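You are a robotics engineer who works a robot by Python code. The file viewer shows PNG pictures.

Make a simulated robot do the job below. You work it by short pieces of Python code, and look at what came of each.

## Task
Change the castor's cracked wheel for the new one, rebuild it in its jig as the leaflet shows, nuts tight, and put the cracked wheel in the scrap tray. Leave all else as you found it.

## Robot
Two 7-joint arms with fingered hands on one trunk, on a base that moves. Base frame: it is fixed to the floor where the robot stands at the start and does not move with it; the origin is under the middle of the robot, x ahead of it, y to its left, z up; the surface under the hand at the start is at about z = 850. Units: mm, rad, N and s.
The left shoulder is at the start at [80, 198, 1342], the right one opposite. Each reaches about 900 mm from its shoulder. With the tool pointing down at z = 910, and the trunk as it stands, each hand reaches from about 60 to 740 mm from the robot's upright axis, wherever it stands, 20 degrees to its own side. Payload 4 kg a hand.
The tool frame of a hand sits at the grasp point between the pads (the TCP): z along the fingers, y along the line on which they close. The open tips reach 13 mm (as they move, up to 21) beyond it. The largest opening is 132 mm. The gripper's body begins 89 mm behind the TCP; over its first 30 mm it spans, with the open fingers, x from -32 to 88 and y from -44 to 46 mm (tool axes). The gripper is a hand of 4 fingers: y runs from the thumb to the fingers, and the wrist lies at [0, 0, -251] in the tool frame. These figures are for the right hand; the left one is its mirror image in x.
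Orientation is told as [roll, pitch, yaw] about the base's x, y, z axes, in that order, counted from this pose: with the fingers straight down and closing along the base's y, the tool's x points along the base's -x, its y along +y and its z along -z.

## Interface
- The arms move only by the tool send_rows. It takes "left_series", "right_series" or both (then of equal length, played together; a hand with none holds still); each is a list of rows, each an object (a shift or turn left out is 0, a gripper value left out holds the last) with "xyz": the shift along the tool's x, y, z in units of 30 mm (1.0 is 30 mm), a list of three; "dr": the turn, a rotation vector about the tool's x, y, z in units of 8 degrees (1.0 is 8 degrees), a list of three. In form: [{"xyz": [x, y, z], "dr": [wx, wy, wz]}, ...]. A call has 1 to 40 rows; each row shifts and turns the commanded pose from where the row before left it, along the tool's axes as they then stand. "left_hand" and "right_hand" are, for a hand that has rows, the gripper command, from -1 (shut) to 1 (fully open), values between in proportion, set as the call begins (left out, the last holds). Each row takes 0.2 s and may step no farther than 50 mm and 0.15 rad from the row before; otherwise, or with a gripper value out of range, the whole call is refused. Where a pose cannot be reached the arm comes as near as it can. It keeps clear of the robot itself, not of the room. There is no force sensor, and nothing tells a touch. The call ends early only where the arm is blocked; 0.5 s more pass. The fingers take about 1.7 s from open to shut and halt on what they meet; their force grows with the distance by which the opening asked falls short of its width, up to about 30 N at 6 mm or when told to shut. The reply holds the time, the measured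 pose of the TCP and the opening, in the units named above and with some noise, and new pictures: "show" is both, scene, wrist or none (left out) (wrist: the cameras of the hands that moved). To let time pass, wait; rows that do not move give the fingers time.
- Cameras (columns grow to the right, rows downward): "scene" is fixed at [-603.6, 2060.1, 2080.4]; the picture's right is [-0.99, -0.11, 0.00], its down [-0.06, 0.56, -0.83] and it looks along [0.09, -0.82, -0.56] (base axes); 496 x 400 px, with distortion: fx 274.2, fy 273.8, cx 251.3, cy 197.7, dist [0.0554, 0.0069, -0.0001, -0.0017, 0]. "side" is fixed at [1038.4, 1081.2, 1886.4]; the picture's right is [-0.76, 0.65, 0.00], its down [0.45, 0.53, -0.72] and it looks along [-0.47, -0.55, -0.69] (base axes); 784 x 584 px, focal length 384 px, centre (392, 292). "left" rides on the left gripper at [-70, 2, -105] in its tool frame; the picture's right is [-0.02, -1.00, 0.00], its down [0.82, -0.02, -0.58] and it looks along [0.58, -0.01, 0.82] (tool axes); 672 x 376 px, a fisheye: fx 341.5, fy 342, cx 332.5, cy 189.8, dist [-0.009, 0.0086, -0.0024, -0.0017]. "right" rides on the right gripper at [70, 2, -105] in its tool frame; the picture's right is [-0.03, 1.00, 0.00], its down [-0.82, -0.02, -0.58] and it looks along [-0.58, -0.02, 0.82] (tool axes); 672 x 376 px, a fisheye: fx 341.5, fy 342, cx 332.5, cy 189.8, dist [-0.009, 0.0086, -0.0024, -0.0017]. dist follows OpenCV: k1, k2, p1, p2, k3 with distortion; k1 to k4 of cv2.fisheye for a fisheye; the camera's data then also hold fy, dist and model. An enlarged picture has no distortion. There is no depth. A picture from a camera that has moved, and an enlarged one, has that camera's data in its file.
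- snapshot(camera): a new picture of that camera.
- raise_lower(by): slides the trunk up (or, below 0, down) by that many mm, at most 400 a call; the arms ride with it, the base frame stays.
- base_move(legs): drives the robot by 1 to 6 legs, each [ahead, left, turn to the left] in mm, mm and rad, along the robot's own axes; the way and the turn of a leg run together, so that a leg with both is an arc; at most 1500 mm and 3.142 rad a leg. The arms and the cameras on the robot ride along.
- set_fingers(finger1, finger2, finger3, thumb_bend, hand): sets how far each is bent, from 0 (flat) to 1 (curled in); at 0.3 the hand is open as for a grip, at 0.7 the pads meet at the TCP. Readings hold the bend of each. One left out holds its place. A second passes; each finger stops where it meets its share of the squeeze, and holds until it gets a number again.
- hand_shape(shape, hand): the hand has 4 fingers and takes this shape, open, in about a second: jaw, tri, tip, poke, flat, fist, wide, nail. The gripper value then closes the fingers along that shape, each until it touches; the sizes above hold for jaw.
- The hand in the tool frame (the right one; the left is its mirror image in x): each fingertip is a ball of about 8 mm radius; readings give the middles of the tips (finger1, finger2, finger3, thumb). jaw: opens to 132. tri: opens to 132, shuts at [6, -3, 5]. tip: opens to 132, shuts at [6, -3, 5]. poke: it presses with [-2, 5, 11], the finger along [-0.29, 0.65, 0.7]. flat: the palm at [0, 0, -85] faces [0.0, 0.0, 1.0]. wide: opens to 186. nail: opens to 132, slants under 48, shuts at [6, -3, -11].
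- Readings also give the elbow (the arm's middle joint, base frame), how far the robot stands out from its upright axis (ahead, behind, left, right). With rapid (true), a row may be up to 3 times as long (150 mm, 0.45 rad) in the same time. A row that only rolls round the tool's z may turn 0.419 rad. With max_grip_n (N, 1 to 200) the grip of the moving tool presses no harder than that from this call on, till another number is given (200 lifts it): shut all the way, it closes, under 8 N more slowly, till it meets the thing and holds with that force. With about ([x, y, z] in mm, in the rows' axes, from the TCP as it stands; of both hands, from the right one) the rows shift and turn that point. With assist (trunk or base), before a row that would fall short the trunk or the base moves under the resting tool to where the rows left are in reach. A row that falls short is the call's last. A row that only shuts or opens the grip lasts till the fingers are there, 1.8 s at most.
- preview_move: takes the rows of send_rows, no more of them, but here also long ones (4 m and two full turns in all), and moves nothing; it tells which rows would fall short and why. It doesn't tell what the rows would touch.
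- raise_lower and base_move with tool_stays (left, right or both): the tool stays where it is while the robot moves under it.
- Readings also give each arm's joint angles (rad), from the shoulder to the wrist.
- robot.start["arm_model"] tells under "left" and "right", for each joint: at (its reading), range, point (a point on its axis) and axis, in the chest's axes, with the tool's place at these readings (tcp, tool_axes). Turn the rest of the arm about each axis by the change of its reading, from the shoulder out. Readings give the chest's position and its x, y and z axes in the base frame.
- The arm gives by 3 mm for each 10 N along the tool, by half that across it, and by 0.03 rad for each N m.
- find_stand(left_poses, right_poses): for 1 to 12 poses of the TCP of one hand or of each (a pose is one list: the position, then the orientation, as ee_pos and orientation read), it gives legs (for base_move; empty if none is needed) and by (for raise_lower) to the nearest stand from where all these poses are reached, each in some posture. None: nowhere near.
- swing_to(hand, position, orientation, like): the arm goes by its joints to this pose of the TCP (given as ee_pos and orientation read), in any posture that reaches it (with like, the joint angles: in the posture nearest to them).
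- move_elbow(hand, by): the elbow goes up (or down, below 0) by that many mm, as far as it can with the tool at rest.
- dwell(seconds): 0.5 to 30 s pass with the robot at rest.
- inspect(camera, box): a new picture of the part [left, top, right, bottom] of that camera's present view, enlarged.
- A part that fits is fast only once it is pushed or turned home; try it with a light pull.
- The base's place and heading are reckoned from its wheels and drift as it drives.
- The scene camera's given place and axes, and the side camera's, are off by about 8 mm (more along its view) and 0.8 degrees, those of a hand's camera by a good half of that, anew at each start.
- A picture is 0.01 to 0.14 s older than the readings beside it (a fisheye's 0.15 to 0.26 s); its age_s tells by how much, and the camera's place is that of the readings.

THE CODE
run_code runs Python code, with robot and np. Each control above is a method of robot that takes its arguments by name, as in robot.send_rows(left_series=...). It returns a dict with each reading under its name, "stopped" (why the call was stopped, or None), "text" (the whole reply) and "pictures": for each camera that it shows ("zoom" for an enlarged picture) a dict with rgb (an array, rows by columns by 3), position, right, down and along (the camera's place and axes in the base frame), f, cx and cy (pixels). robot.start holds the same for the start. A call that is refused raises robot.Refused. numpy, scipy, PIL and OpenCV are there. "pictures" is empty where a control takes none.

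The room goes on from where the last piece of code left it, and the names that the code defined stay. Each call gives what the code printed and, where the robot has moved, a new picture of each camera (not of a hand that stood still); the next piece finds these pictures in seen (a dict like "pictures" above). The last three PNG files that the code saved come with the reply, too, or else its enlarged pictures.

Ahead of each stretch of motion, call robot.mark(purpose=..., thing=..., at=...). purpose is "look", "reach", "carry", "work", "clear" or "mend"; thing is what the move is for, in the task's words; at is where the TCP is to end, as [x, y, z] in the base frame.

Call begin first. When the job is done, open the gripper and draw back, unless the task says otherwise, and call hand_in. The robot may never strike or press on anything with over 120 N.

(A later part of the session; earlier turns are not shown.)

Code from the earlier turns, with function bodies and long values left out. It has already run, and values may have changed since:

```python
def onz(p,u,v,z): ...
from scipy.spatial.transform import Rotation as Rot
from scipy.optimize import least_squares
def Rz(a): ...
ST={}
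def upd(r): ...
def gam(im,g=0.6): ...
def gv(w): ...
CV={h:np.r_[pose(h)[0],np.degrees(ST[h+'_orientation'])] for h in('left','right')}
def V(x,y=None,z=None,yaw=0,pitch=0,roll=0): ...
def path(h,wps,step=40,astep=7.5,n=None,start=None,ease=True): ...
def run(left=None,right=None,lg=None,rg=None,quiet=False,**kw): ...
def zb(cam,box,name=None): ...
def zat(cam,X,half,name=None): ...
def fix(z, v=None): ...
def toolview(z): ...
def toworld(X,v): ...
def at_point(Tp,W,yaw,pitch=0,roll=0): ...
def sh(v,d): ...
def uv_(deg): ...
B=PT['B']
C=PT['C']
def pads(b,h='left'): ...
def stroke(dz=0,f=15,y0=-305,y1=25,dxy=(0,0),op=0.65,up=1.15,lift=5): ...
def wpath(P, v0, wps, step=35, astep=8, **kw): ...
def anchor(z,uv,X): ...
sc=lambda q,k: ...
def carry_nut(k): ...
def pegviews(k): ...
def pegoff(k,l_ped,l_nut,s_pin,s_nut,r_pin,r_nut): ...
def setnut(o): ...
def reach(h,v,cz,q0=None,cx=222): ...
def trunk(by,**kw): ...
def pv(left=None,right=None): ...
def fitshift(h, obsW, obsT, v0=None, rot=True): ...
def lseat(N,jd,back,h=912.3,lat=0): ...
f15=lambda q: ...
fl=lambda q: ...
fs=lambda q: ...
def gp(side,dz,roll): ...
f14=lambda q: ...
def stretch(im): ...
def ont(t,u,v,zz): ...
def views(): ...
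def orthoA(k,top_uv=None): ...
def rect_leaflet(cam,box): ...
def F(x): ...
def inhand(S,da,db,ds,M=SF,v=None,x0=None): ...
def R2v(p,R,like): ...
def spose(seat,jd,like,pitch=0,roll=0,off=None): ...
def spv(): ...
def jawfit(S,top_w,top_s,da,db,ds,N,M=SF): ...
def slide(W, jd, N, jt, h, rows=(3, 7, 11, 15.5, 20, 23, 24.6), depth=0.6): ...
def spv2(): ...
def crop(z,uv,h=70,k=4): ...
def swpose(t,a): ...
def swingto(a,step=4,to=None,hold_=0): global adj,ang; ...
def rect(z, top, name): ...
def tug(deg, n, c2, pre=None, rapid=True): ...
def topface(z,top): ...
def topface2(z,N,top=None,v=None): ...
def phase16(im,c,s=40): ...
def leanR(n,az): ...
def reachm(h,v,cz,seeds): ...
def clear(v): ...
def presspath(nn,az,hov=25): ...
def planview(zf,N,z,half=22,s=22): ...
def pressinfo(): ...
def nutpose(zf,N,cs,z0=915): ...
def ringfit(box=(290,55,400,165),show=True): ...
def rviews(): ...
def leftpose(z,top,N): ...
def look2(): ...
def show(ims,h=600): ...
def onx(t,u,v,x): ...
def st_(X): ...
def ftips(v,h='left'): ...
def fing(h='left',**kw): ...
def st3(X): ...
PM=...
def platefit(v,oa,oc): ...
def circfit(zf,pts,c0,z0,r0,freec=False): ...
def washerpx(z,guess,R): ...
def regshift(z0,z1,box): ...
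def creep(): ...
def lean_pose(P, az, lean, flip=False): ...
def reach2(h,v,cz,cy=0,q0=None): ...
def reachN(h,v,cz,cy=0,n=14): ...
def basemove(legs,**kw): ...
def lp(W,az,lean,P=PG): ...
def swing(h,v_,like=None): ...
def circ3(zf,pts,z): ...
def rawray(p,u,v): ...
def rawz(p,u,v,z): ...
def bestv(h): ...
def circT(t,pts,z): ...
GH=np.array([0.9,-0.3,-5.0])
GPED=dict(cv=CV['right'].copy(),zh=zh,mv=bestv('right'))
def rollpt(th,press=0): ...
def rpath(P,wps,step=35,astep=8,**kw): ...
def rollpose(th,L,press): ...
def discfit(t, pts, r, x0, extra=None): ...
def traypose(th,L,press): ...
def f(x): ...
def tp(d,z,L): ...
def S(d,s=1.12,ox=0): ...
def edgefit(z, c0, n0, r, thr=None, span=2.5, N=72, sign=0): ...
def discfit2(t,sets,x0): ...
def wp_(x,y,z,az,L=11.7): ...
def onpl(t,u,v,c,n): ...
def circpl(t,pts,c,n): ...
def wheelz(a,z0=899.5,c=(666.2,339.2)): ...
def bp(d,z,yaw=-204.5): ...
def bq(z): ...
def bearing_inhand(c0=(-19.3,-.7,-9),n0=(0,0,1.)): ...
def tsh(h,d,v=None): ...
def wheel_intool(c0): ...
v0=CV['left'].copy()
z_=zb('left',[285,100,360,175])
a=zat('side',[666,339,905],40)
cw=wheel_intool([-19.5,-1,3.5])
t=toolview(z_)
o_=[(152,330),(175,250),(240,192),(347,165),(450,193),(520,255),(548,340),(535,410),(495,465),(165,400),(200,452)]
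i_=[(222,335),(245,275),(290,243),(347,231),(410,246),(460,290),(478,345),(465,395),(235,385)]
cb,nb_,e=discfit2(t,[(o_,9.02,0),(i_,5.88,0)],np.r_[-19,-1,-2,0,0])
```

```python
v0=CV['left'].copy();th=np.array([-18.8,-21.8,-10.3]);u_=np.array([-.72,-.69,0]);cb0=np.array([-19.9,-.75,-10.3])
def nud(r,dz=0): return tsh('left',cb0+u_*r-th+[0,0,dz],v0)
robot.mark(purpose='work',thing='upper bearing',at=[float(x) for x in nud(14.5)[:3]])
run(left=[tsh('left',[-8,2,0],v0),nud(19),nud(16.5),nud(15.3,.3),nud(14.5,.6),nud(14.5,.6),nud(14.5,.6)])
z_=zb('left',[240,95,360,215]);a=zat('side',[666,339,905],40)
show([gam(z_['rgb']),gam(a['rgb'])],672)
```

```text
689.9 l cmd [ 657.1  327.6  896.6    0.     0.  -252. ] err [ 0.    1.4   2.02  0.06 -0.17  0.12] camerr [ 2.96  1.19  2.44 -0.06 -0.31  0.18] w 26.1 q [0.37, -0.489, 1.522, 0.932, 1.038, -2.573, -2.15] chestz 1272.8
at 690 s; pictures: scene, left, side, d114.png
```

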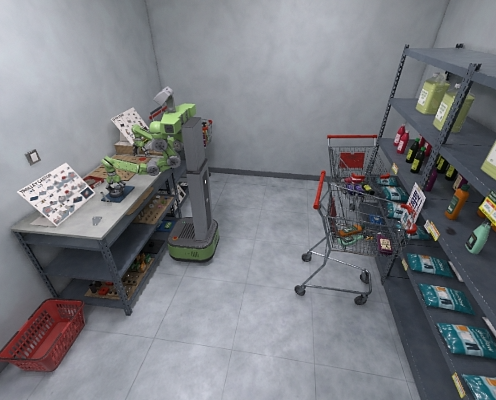

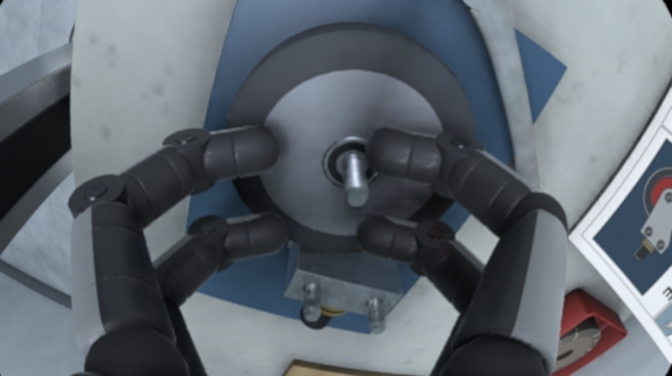

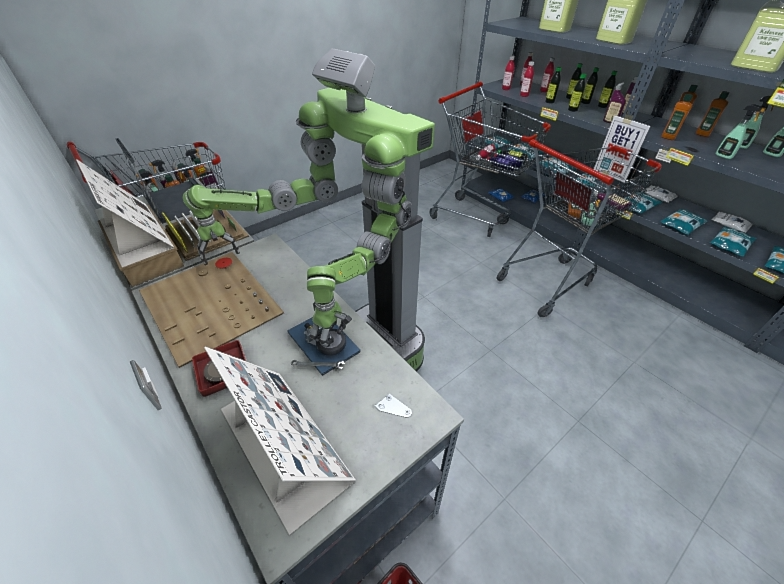

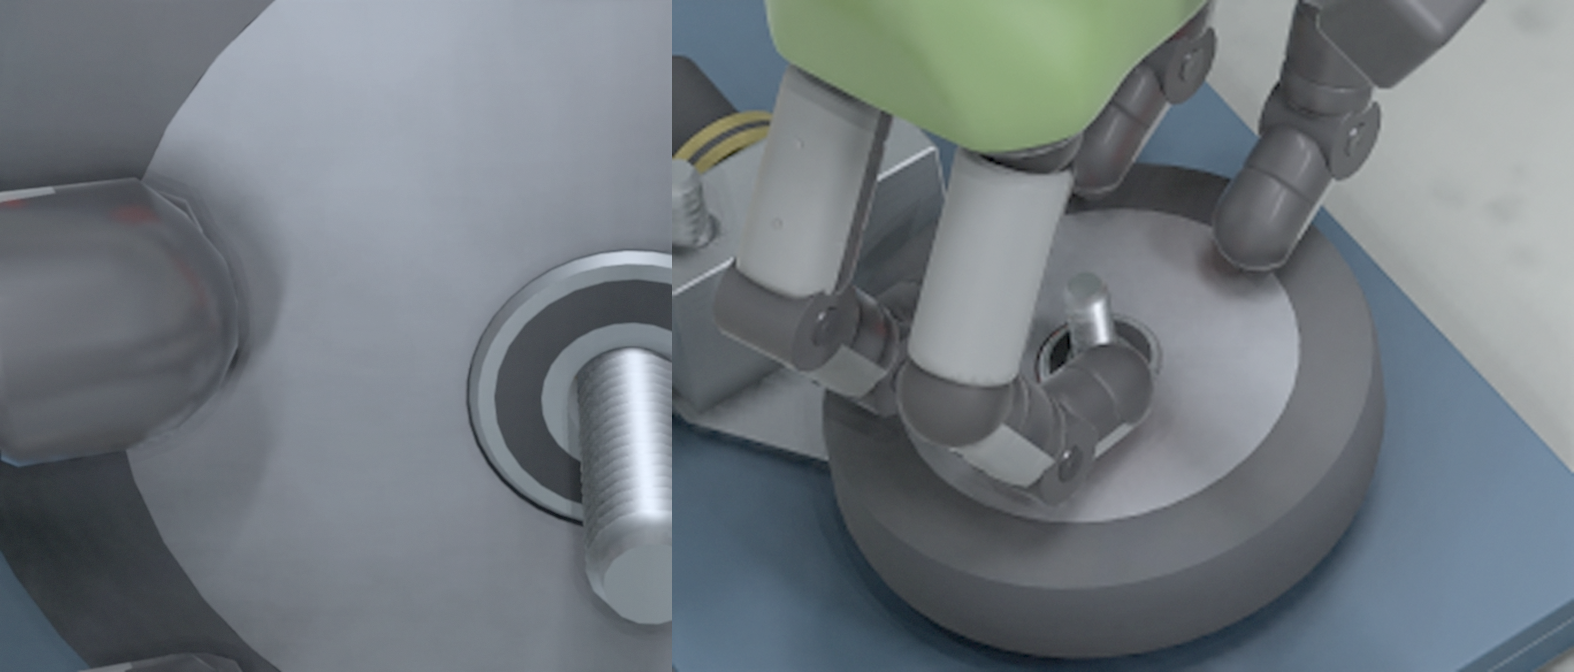

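```python
a=zat('side',[655,645,855],60);b=zat('right',[757.5,-319.9,866],45)
print({k_:np.round(v_,2).tolist() for k_,v_ in PM.items()})
show([gam(a['rgb'],1.3),gam(b['rgb'])],672)
```

```text
{'t0': [-15.62, -0.04, 0.0], 'tl': [-14.59, -5.24, 0.0], 'tr': [-15.02, 5.39, 0.0], 'l2': [-7.58, -13.1, 0.0], 'r2': [-8.87, 13.82, 0.0], 'p1': [74.03, -30.41, 0.0], 'p2': [94.39, 25.63, 0.0], 'p3': [73.56, 33.25, 0.0]}
at 690 s; pictures: d115.png
```

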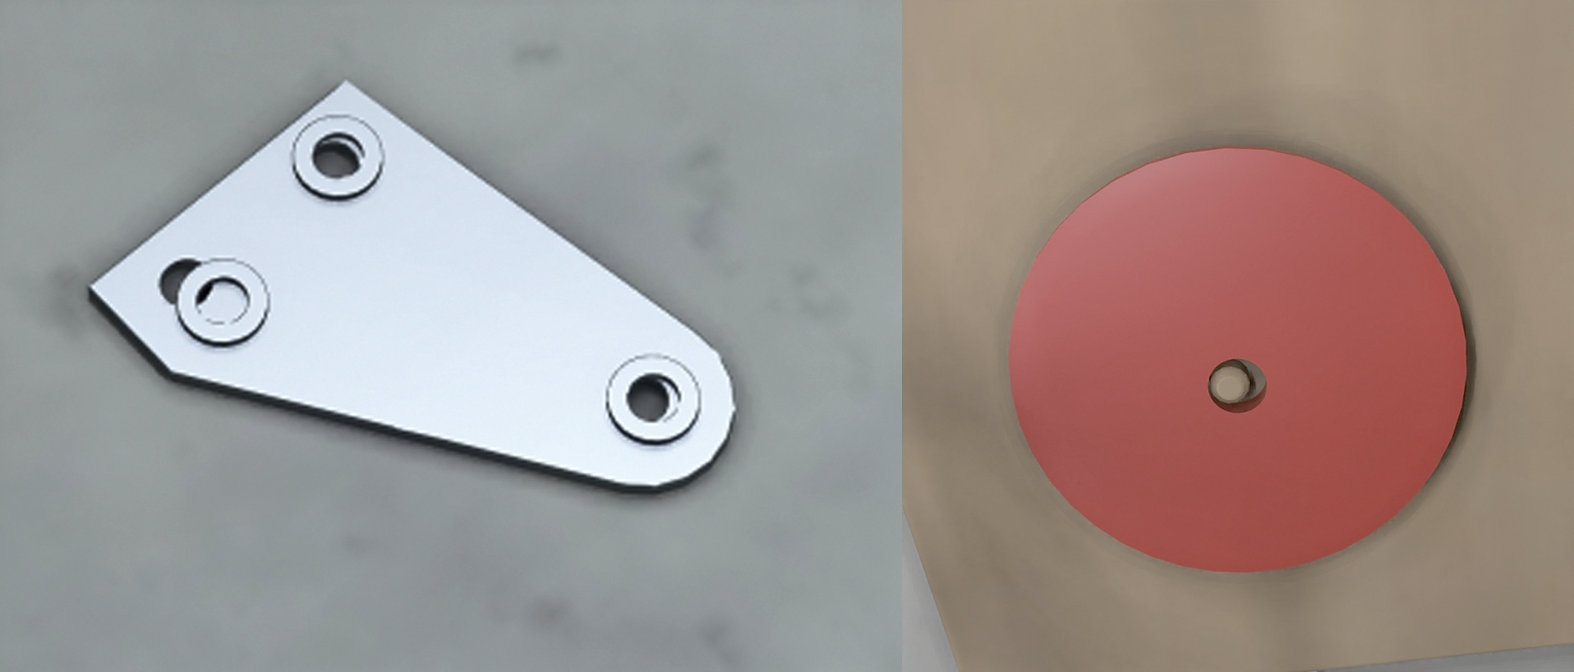

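```python
af=fix(a);s2=584/672
def o_(u,v,z=854): return onz(af,u*s2,v*s2,z)
P1_,P2_,P3_=o_(346,81),o_(90,286),o_(170,370)
Wa,Wb,Wc=o_(653.5,398,855.6),o_(338,156,855.6),o_(222.5,301,855.6)
Hc=o_(185,282)
print(P1_,P2_,P3_,'\n',Wa,Wb,Wc,Hc)
# rigid fit of the model to the corners
mod=np.array([PM['p1'][:2],PM['p2'][:2],PM['p3'][:2],PM['t0'][:2]]);obs=np.array([P1_[:2],P2_[:2],P3_[:2],o_(734,418)[:2]])
def rig(x): return mod[:3]@Rz(x[2])[:2,:2].T+x[:2]
s=least_squares(lambda x:np.r_[(rig(x)-obs[:3]).ravel(),(x[:2]-Wa[:2])*0.5],[640,680,np.radians(-72)]);print(s.x[:2],np.degrees(s.x[2]),s.fun.round(1))
print('holes in plate frame',st_(B),st_(C))
PA_=np.r_[s.x[:2],854];PY_=s.x[2]
for n_,W_,H_ in (('A',Wa,[0,0]),('B',Wb,st_(B)),('C',Wc,st_(C))): print(n_,(Rz(PY_).T@(W_-PA_))[:2]-H_)
bf=fix(b,CV['right']);ox=902
gp=[((u-ox),v) for u,v in [(1009,358),(1467,355),(1237,148),(1243,572),(1075,210),(1400,208),(1078,510),(1405,507)]]
for zz in (866,867,868,869,870,871): print(zz,circ3(bf,gp,zz))
print(onz(bf,1237-ox,385,870))
```

```text
[634.129 599.734 854.   ] [693.673 601.225 854.   ] [693.323 622.551 854.   ] 
 [634.975 681.237 855.6  ] [645.506 610.88  855.6  ] [678.757 619.154 855.6  ] [680.778 611.398 854.   ]
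[635.814 679.825] -68.95070291413727 [-0.1  0.1 -0.  -0.3 -0.1  0.6  0.4 -0.7]
holes in plate frame [ 67.6 -15.2] [79.3 16.5]
A [-1.619 -0.276]
B [ 0.225 -0.518]
C [-7.253  1.786]
866 (array([ 756.41, -325.55]), np.float64(35.17))
867 (array([ 756.49, -325.1 ]), np.float64(34.95))
868 (array([ 756.57, -324.65]), np.float64(34.74))
869 (array([ 756.66, -324.21]), np.float64(34.53))
870 (array([ 756.74, -323.76]), np.float64(34.31))
871 (array([ 756.82, -323.31]), np.float64(34.1))
[ 756.401 -324.164  870.   ]
at 690 s; pictures: none, as the robot has not moved
```

```python
for L in (3,4,5,6): print(L,pv(right=path('right',[V(700,100,960,255,6),lp([666,337,925],70,L,GH),lp([666,337,903],70,L,GH)],step=45)))
robot.mark(purpose='reach',thing='red guard',at=[757.,-324.,867.])
upd(robot.hand_shape(shape='nail',hand='right'))
TH=np.array([-18.8,-27.3,-10.5])
v1=CV['left'].copy()
pl=path('left',[sh(v1,[1,4,32]),V(668,480,945,-215),at_point(TH,Wc+uv_(97)*18+[0,0,22],-173)],step=40)
g0=at_point(GH,[756.8,-323.3,872.3],262)
pr=path('right',[sh(g0,[0,0,22]),sh(g0,[0,0,3])],n=len(pl)-3)
if pv(left=pl,right=pr):
    run(left=pl+[pl[-1]]*2,right=pr,lg=gv(40),rg=gv(70))
    print(ST['right_fingertips'],ST['left_fingertips'])
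    b=zat('right',[757.5,-322,868],52);a=zat('side',[757.5,-320,868],60)
    show([gam(b['rgb']),gam(a['rgb'])],672)
```

```text
right hand would fall short: row 15, 16 (row 15: the arm would meet the other arm; short by 45.0 mm and 0.017 rad; no clear posture reaches the last pose from here; it does with the base 0.0 mm ahead and 100.0 to the left; it does with the tool turned by [0.489, -0.175, 0.0] rad about the base axes; with assist the robot looks f
3 False
right hand would fall short: row 15, 16 (row 15: the arm would meet the other arm; short by 45.0 mm and 0.017 rad; no clear posture reaches the last pose from here; it does with the base 0.0 mm ahead and 100.0 to the left; it does with the tool turned by [0.489, -0.175, 0.0] rad about the base axes; with assist the robot looks f
4 False
right hand would fall short: row 14, 15, 16 (row 14: the arm would meet the other arm; short by 4.0 mm and 0.0 rad; no clear posture reaches the last pose from here; it does with the base 0.0 mm ahead and 100.0 to the left; it does with the tool turned by [0.471, 0.227, 0.035] rad about the base axes; with assist the robot looks
5 False
right hand would fall short: row 14, 15, 16 (row 14: the arm would meet the other arm; short by 6.0 mm and 0.0 rad; no clear posture reaches the last pose from here; it does with the base 0.0 mm ahead and 100.0 to the left; it does with the tool turned by [0.471, 0.227, 0.035] rad about the base axes; with assist the robot looks
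6 False
every row is in reach
694.3 l cmd [ 698.6  612.2  867.1    0.     0.  -173. ] err [ 1.35 -0.11  0.7  -0.17  0.    0.37] camerr [ 2.67 -0.25  0.88 -0.02 -0.01  0.42] w 37.9 q [0.819, 0.614, 0.733, 0.304, 0.674, -2.023, -1.581] chestz 1271.4
694.3 r cmd [ 757.  -324.2  870.3    0.     0.   262. ] err [ 1.63  1.53  3.1   0.06 -0.11  0.37] camerr [ 0.64  0.39  1.44  0.07 -0.12  0.36] w 70.1 q [0.255, -0.016, 1.23, 0.623, 0.853, -2.318, 0.726] chestz 1271.4
[[17.8, 43.6, 4.5], [-17.6, 42.8, 3.6], [-18.5, -43.4, 4.2], [19.1, -42.2, 4.2]] [[-18.0, 27.6, -11.8], [17.6, 28.6, -11.3], [17.9, -28.4, -10.4], [-19.2, -26.9, -9.7]]
at 694 s; pictures: scene, right, left, side, d116.png
```

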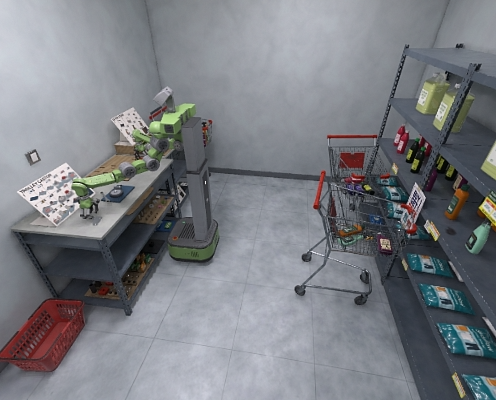

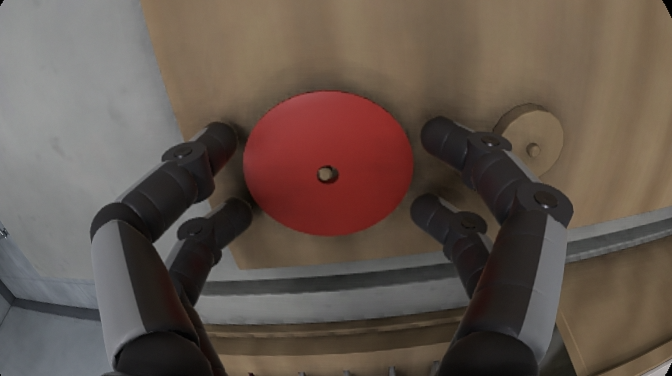

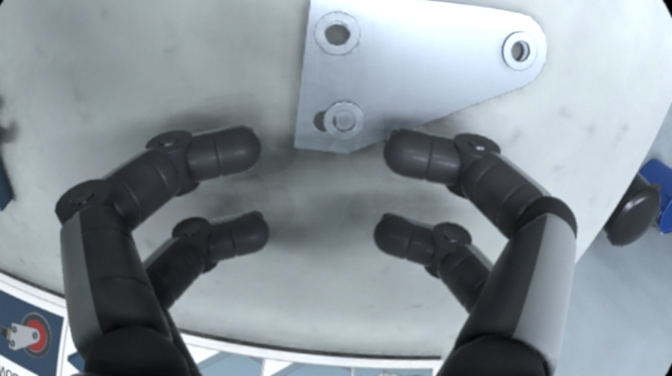

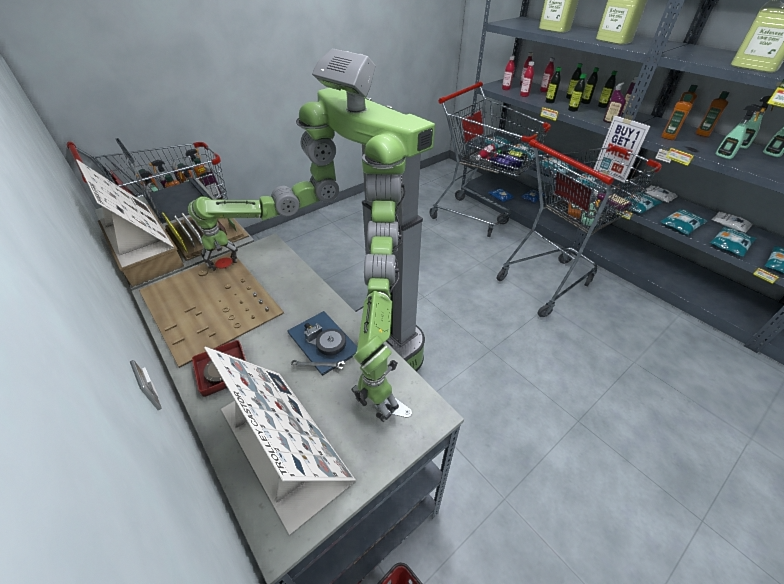

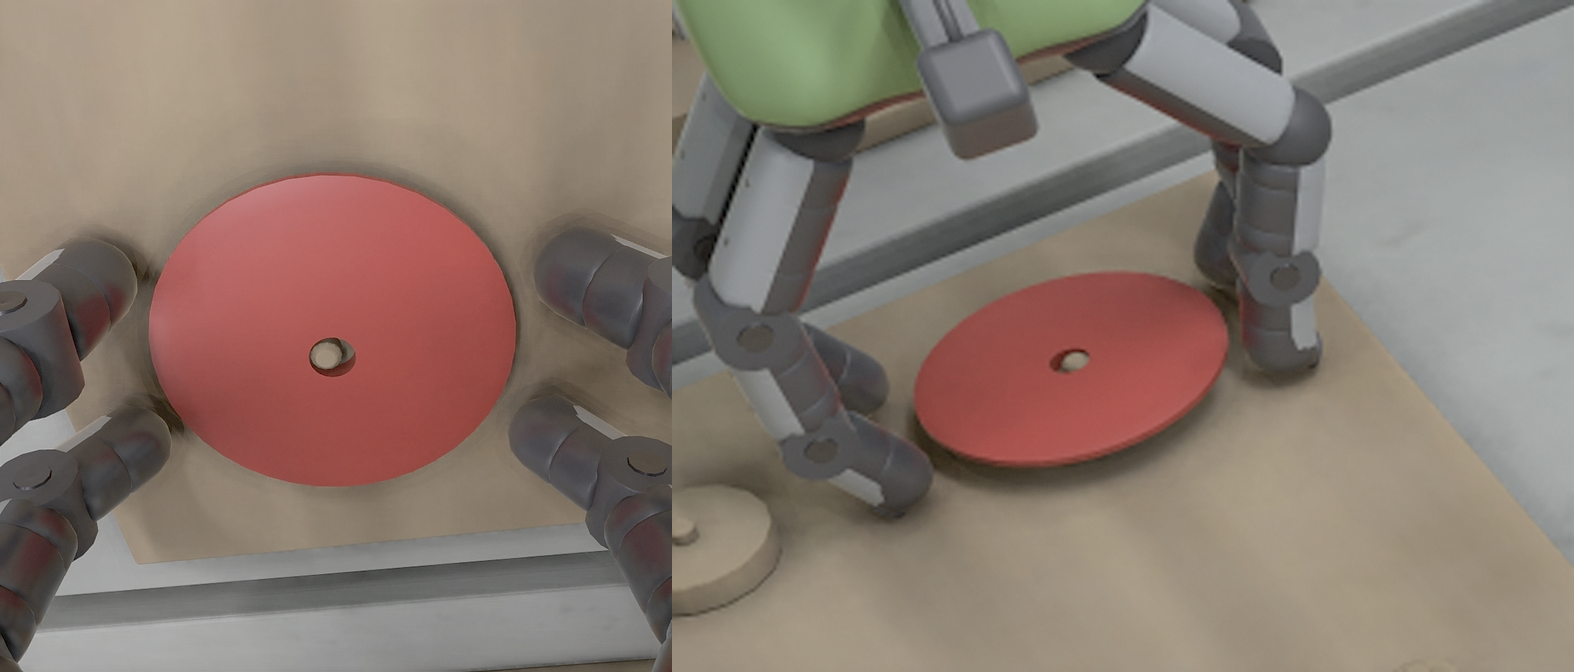

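```python
t=toolview(b)
gp=[(149,330),(516,320),(330,175),(333,486),(200,218),(462,215),(205,440),(462,437)]
for zz in (0,1,2,3): print(zz,circT(t,gp,zz),ont(t,332,357,zz-1).round(1))
tg=toolview(GPED['zh']);show([GPED['zh']['rgb']],400)
```

```text
0 (array([ 5.41, -0.39]), np.float64(33.29)) [ 4.8 -0.5 -1. ]
1 (array([ 4.77, -0.42]), np.float64(33.59)) [ 4.2 -0.5  0. ]
2 (array([ 4.13, -0.45]), np.float64(33.89)) [ 3.5 -0.6  1. ]
3 (array([ 3.49, -0.48]), np.float64(34.19)) [ 2.9 -0.6  2. ]
at 694 s; pictures: d117.png
```

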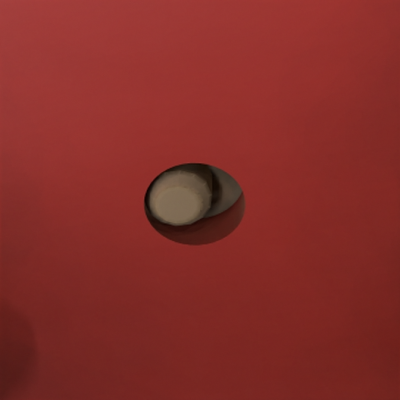

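```python
v0=tsh('right',[3.9,-.4,0])
run(right=[sh(v0,[0,0,-1]),sh(v0,[0,0,-4]),sh(v0,[0,0,-6]),sh(v0,[0,0,-6])],rg=gv(60),max_grip_n=14)
print(ST['right_fingertips'])
v0=CV['right'].copy()
run(right=[v0]*4,rg=gv(43))
print(ST['right_fingertips'])
b0=zat('right',[757.5,-322,868],52)
robot.mark(purpose='carry',thing='red guard',at=[666.,339.,900.])
run(right=[sh(v0,[0,0,d_]) for d_ in (3,9,18,24,24)])
print(ST['right_fingertips'])
b=zat('right',toworld(GH,CV['right']),52);a=zat('side',toworld(GH,CV['right']),60)
show([gam(b0['rgb']),gam(b['rgb']),gam(a['rgb'])],550)
```

```text
695.3 r cmd [ 757.1 -320.3  864.3    0.     0.   262. ] err [ 0.28  2.12  4.1   0.06 -0.17  0.37] camerr [ 1.12  0.91  4.18  0.08 -0.15  0.38] w 63.5 q [0.244, -0.023, 1.223, 0.628, 0.843, -2.304, 0.728] chestz 1270.7
[[18.2, 33.1, 0.3], [-18.8, 33.2, -0.5], [-17.7, -33.8, 0.3], [19.4, -34.7, 0.6]]
696.3 r cmd [ 757.1 -320.3  864.3    0.     0.   262. ] err [ 0.68  2.02  4.    0.06 -0.11  0.37] camerr [ 1.53  0.84  4.2   0.08 -0.08  0.36] w 64.2 q [0.244, -0.023, 1.223, 0.627, 0.845, -2.304, 0.728] chestz 1270.6
[[18.2, 33.1, 0.3], [-18.8, 33.2, -0.5], [-17.7, -33.8, 0.3], [19.4, -34.7, 0.6]]
698.5 r cmd [ 757.1 -320.3  888.3    0.     0.   262. ] err [ 2.38  0.22  1.1   0.   -0.11  0.37] camerr [ 3.18 -0.6   1.66  0.04 -0.05  0.38] w 42.1 q [0.248, -0.014, 1.286, 0.588, 0.887, -2.367, 0.766] chestz 1271.3
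[[18.1, 28.9, -9.8], [-18.8, 29.6, -11.5], [-17.5, -30.4, -10.8], [19.2, -29.5, -11.2]]
at 699 s; pictures: scene, right, side, d118.png
```

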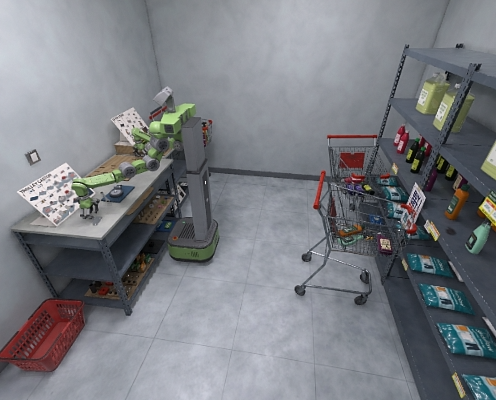

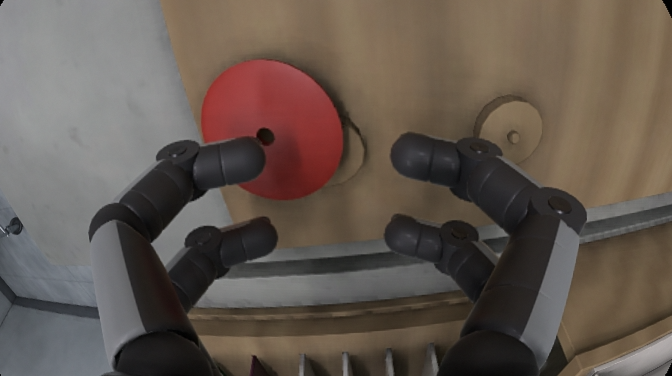

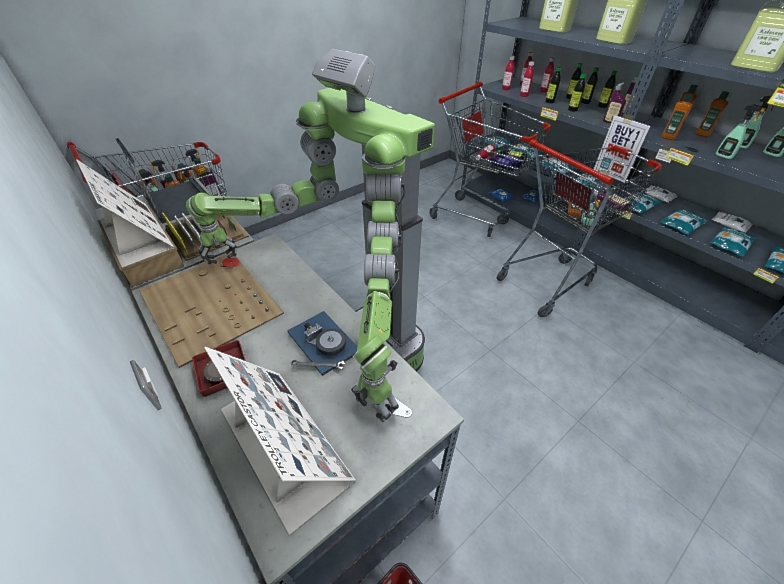

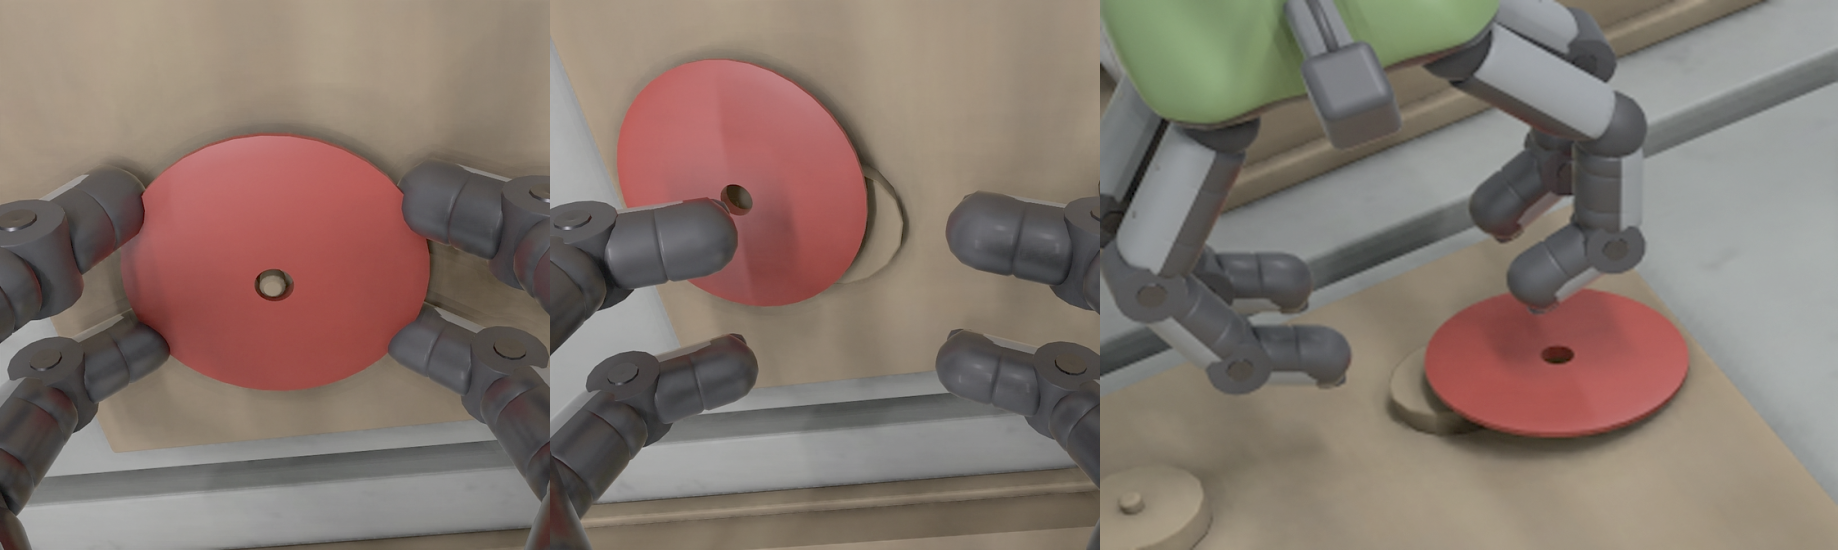

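```python
b=zb('right',[185,40,385,240]);a=zat('side',[735,-322,865],45)
show([gam(b['rgb']),gam(a['rgb'])],672)
```

```text
at 699 s; pictures: d119.png
```

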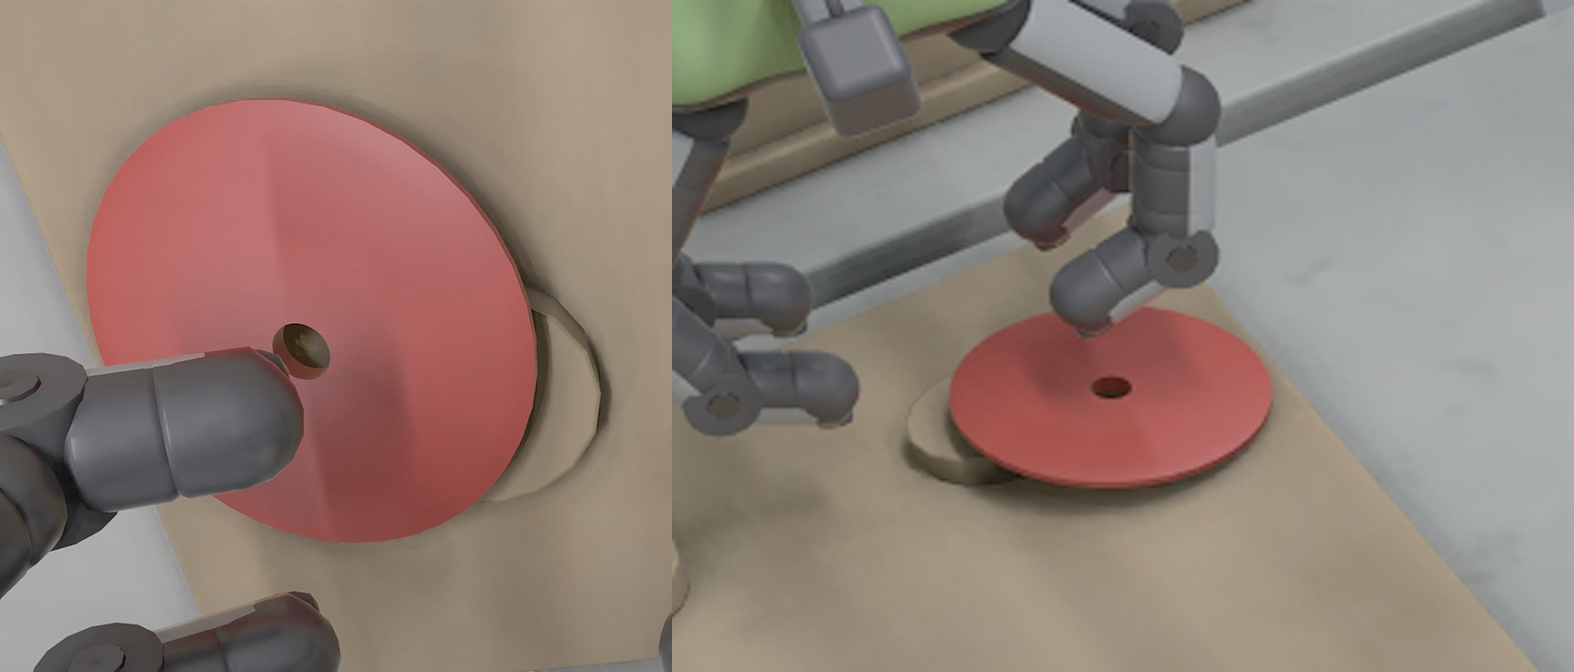

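```python
vR=np.r_[CV['right'][:3],0,0,262.35]
bf=fix(b,vR)
gp=[(87,290),(100,200),(160,122),(250,99),(350,123),(440,185),(510,268),(535,360),(520,440),(470,508),(400,539),(330,540),(260,523),(215,497),(100,360)]
cg,ng,e=discfit2(bf,[(gp,33.7,0)],np.r_[730,-322,866,0,-.2]);print('cmd frame',cg,ng,e,np.degrees(np.arccos(ng[2])),np.degrees(np.arctan2(-ng[1],-ng[0])))
print('hole',onpl(bf,301,351,cg+ng*1.0,ng))
af=fix(a);s2=584/672
sp=[((u-672)*s2,v*s2) for u,v in [(950,400),(975,348),(1040,315),(1130,307),(1210,323),(1262,362),(1271,395),(1240,445),(1170,475),(1100,481),(1020,466),(968,436)]]
def f(x):
    n=Rot.from_rotvec([x[3],x[4],0]).apply([0,0,1.]);return [np.linalg.norm(onpl(af,*q,x[:3],n)-x[:3])-33.7 for q in sp]+[(x[2]-867)*.5]
s=least_squares(f,np.r_[730,-322,866,0,-.2]);ns=Rot.from_rotvec([s.x[3],s.x[4],0]).apply([0,0,1.]);print('side',s.x[:3],ns,np.abs(s.fun).max())
print('pedestal',[circ3(bf,[(535,312),(570,345),(593,390),(597,420),(570,465),(525,497),(490,502)],zz) for zz in (864,865,866)])
print('board edge',onz(bf,0,140,857),onz(bf,200,610,857))
```

```text
cmd frame [ 731.74 -304.79  868.6 ] [-0.225  0.051  0.973] 0.22 13.31962968958477 -12.787733350050454
hole [ 731.773 -304.35   869.612]
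side [ 734.746 -306.059  867.111] [-0.211  0.076  0.975] 0.30638271865516487
pedestal [(array([ 754.56, -320.9 ]), np.float64(17.65)), (array([ 754.67, -320.34]), np.float64(17.52)), (array([ 754.79, -319.78]), np.float64(17.39))]
board edge [ 696.13  -272.596  857.   ] [ 694.836 -358.688  857.   ]
at 699 s; pictures: none, as the robot has not moved
```

```python
GC=np.array([732,-304.8,868.3]);GT=np.array([0.3,0,-3.]);gn=np.array([-0.221,0.058,0.973])
def gp_(h,az=-14.5,L=13.2): return lp(GC+gn*h,az,L,GT)
p=rpath(GT,[np.r_[GC+[10,-6,30],0,6,215],np.r_[GC+gn*13,0,13.2,165.5]],astep=8)
if pv(right=p+[gp_(0)]):
    robot.mark(purpose='mend',thing='red guard',at=[float(x) for x in gp_(0)[:3]])
    run(right=p+[p[-1]]*2,rg=gv(58))
    print(ST['right_fingertips'])
    b=zat('right',GC,50);a=zat('side',GC,55)
    show([gam(b['rgb']),gam(a['rgb'])],672)
```

```text
every row is in reach
702.0 r cmd [ 729.5 -304.1  878.     0.    13.2  165.5] err [ 2.09  0.54 -0.96 -0.29 -0.19  0.14] camerr [ 1.84 -0.23  0.04 -0.29 -0.25  0.03] w 58.0 q [0.23, -0.553, 1.677, 0.686, 0.623, -1.923, 2.21] chestz 1269.1
[[18.5, 36.7, -3.9], [-18.0, 37.4, -3.9], [-18.4, -36.8, -3.2], [19.0, -37.9, -4.2]]
at 702 s; pictures: scene, right, side, d120.png
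```

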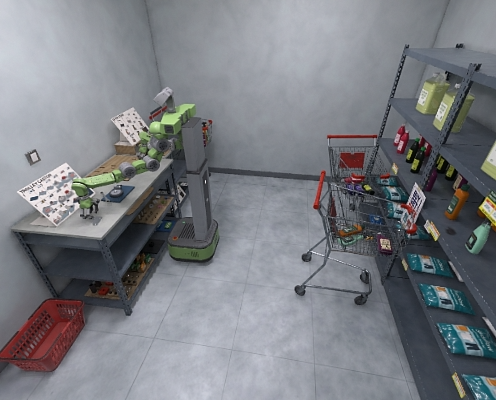

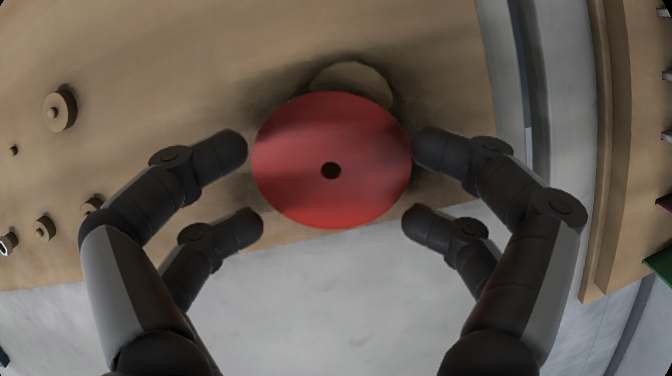

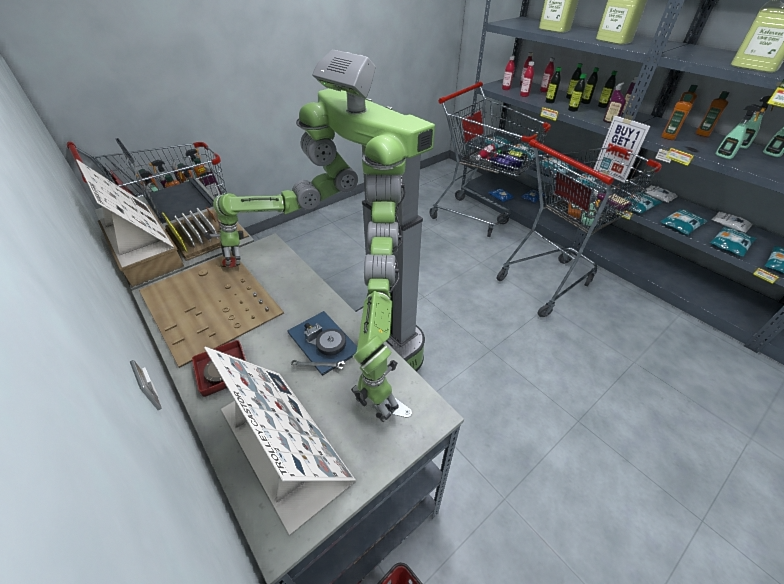

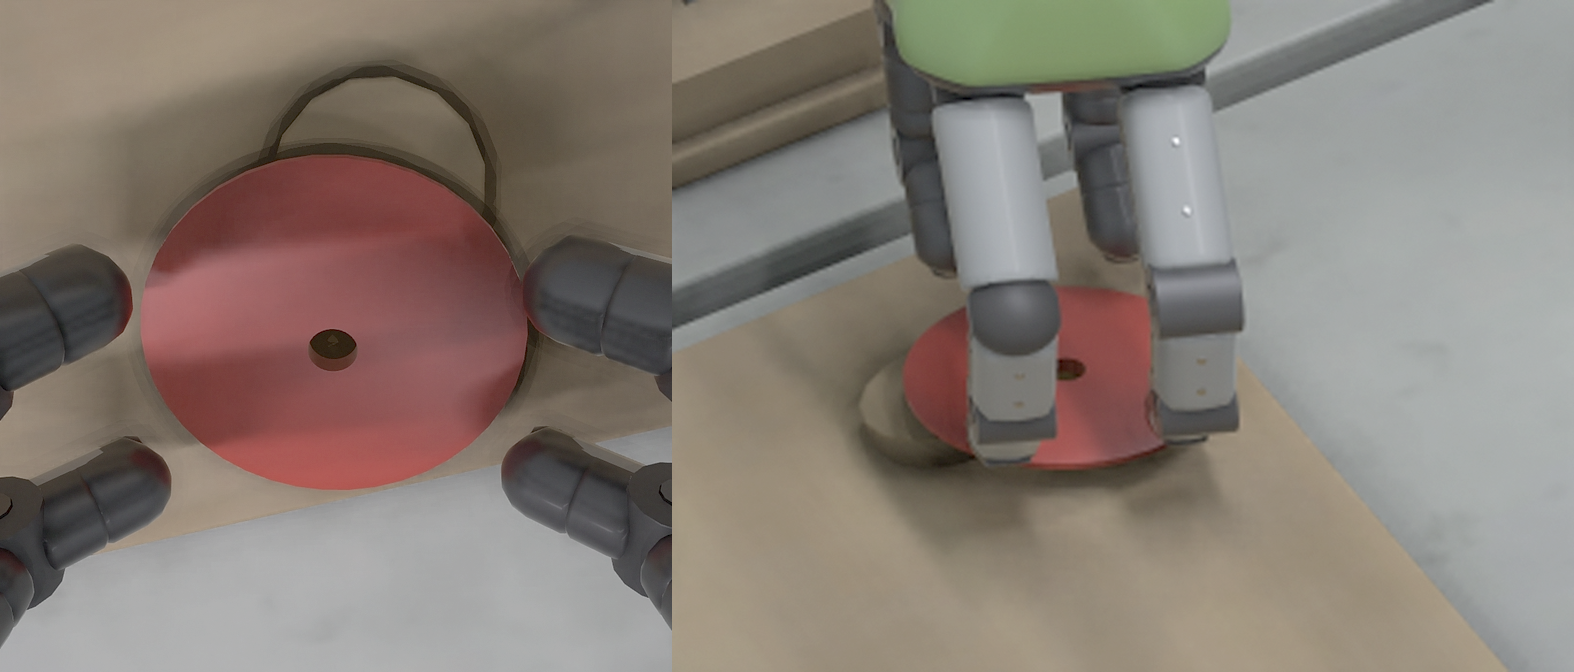

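```python
def guard_intool(z_,c0,n0=(0,0,1.),skip=lambda X:False):
    t=toolview(z_);rgb=z_['rgb'].astype(float);red=np.clip((rgb[...,0]-rgb[...,1])/(rgb[...,0]+rgb[...,1]+10)*600,0,255);t2=dict(t);t2['rgb']=np.repeat(red[...,None],3,2);c1=np.array(c0,float);n1=np.array(n0,float)
    for sp in (5,2,1.2):
        e_=edgefit(t2,c1,n1,33.7,sign=-1,span=sp,thr=1.5);e_=[q for q in e_ if not skip(onpl(t,*q,c1,n1)-c1)]
        c1,n1,e=discfit2(t,[(e_,33.7,0)],np.r_[c1,-n1[1],n1[0]])
    print('guard',c1,n1,e,len(e_));return c1,n1
cg,ng=guard_intool(b,[0,0,10])
t=toolview(b);print(circT(t,[(141,320),(527,320),(334,154),(335,489),(195,205),(474,205),(200,442),(470,442)],10), 'hole',ont(t,333,350,cg[2]-0.8))
```

```text
guard [1.65 0.75 8.84] [-0.019  0.021  1.   ] 0.1 72
(array([0.78, 0.9 ]), np.float64(34.1)) hole [0.986 0.647 8.04 ]
at 702 s; pictures: none, as the robot has not moved
```

```python
v0=CV['right'].copy()
run(right=[tsh('right',[1.3,.75,d_],v0) for d_ in (2,5.5,9,10.8,10.8,10.8)])
print(ST['right_fingertips'])
b0=zat('right',GC,50);cg,ng=guard_intool(b0,[0,0,-2],skip=lambda X:8<abs(X[0])<29)
a=zat('side',GC,55)
show([gam(b0['rgb']),gam(a['rgb'])],672)
```

```text
703.2 r cmd [ 732.9 -305.8  867.7    0.    13.2  165.5] err [ 1.27  0.2  -0.14 -0.17 -0.19  0.26] camerr [ 1.9   0.38  0.71 -0.13 -0.21  0.22] w 58.0 q [0.232, -0.522, 1.632, 0.698, 0.623, -1.923, 2.206] chestz 1266.0
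[[18.5, 36.7, -3.9], [-18.0, 37.4, -3.9], [-18.4, -36.8, -3.2], [19.0, -37.9, -4.2]]
guard [ 0.73 -0.79 -0.96] [-0.013  0.025  1.   ] 0.04 36
at 703 s; pictures: scene, right, side, d121.png
```

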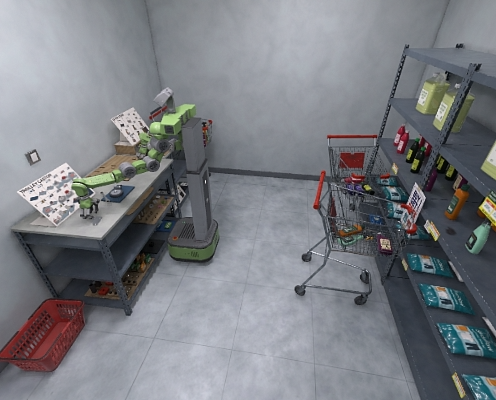

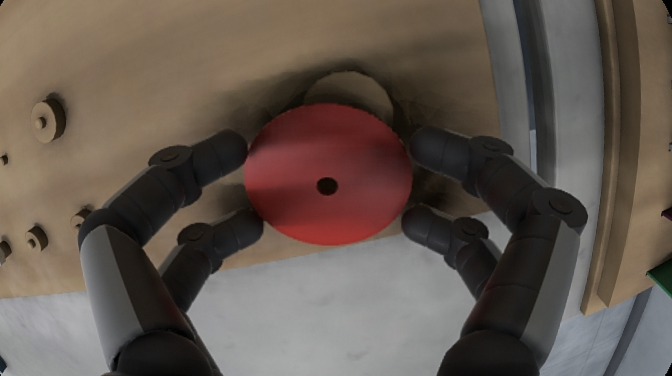

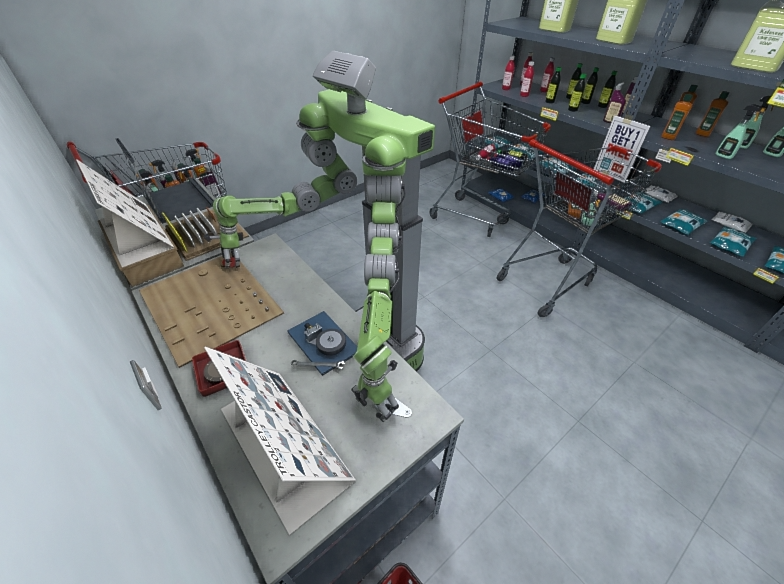

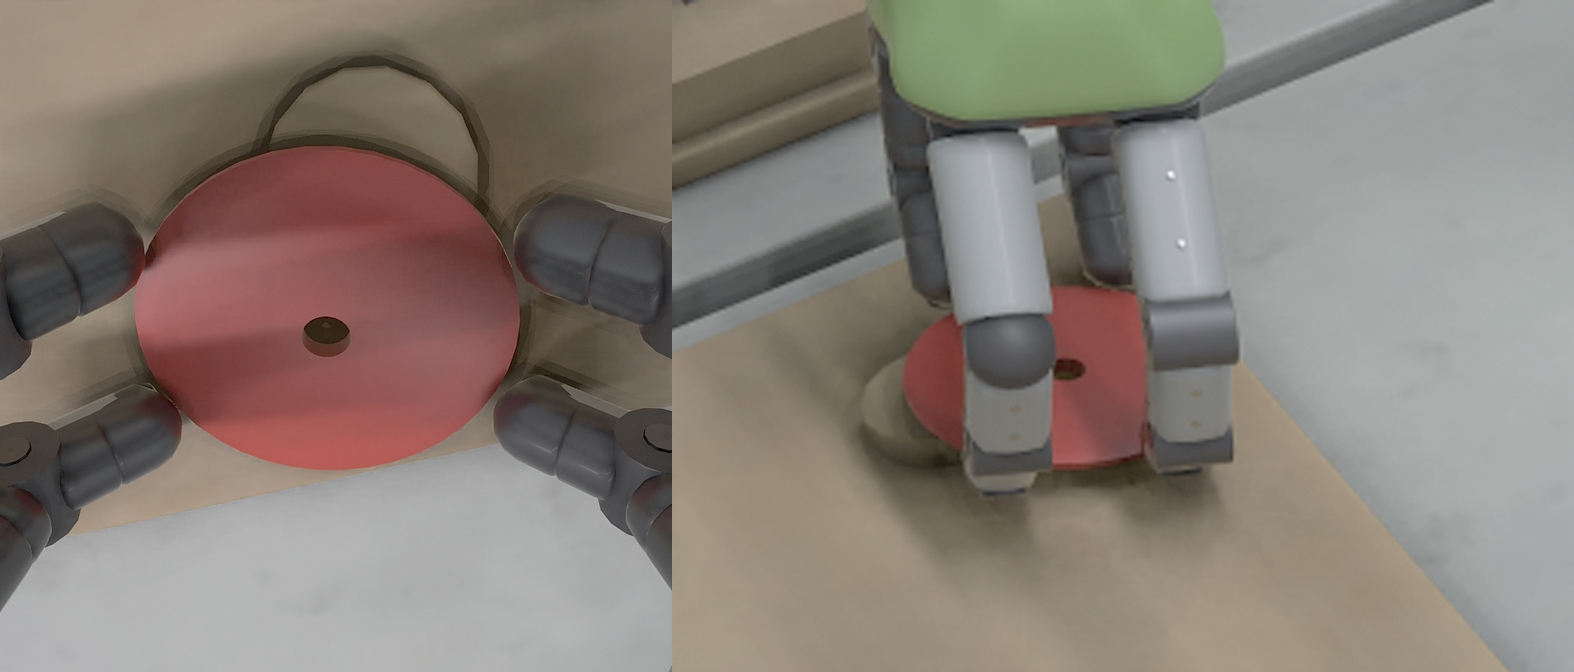

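```python
v0=tsh('right',[0.3,-.4,1.3])
run(right=[v0,v0])
run(right=[v0]*5,rg=gv(43))
print(ST['right_fingertips'])
b0=zat('right',GC,50);cg,ng=guard_intool(b0,[0,0,-4],skip=lambda X:6<abs(X[0])<29)
a=zat('side',GC,55)
show([gam(b0['rgb']),gam(a['rgb'])],672)
```

```text
703.7 r cmd [ 733.6 -305.6  866.5    0.    13.2  165.5] err [ 0.9  -1.43  1.76 -0.29 -0.19  0.26] camerr [ 1.53  0.24  1.34 -0.12 -0.25  0.23] w 57.9 q [0.232, -0.515, 1.627, 0.693, 0.623, -1.922, 2.204] chestz 1266.0
705.1 r cmd [ 733.6 -305.6  866.5    0.    13.2  165.5] err [ 2.4  -1.83 -0.64 -0.29 -0.19  0.26] camerr [ 1.19 -0.12 -0.41 -0.31 -0.17  0.16] w 49.4 q [0.232, -0.518, 1.625, 0.696, 0.62, -1.915, 2.203] chestz 1265.9
[[18.2, 31.7, -10.2], [-18.3, 31.8, -12.1], [-18.4, -33.3, -10.6], [18.1, -33.5, -8.2]]
guard [ 1.2  -0.28 -5.11] [-0.037  0.03   0.999] 0.06 32
at 705 s; pictures: scene, right, side, d122.png
```

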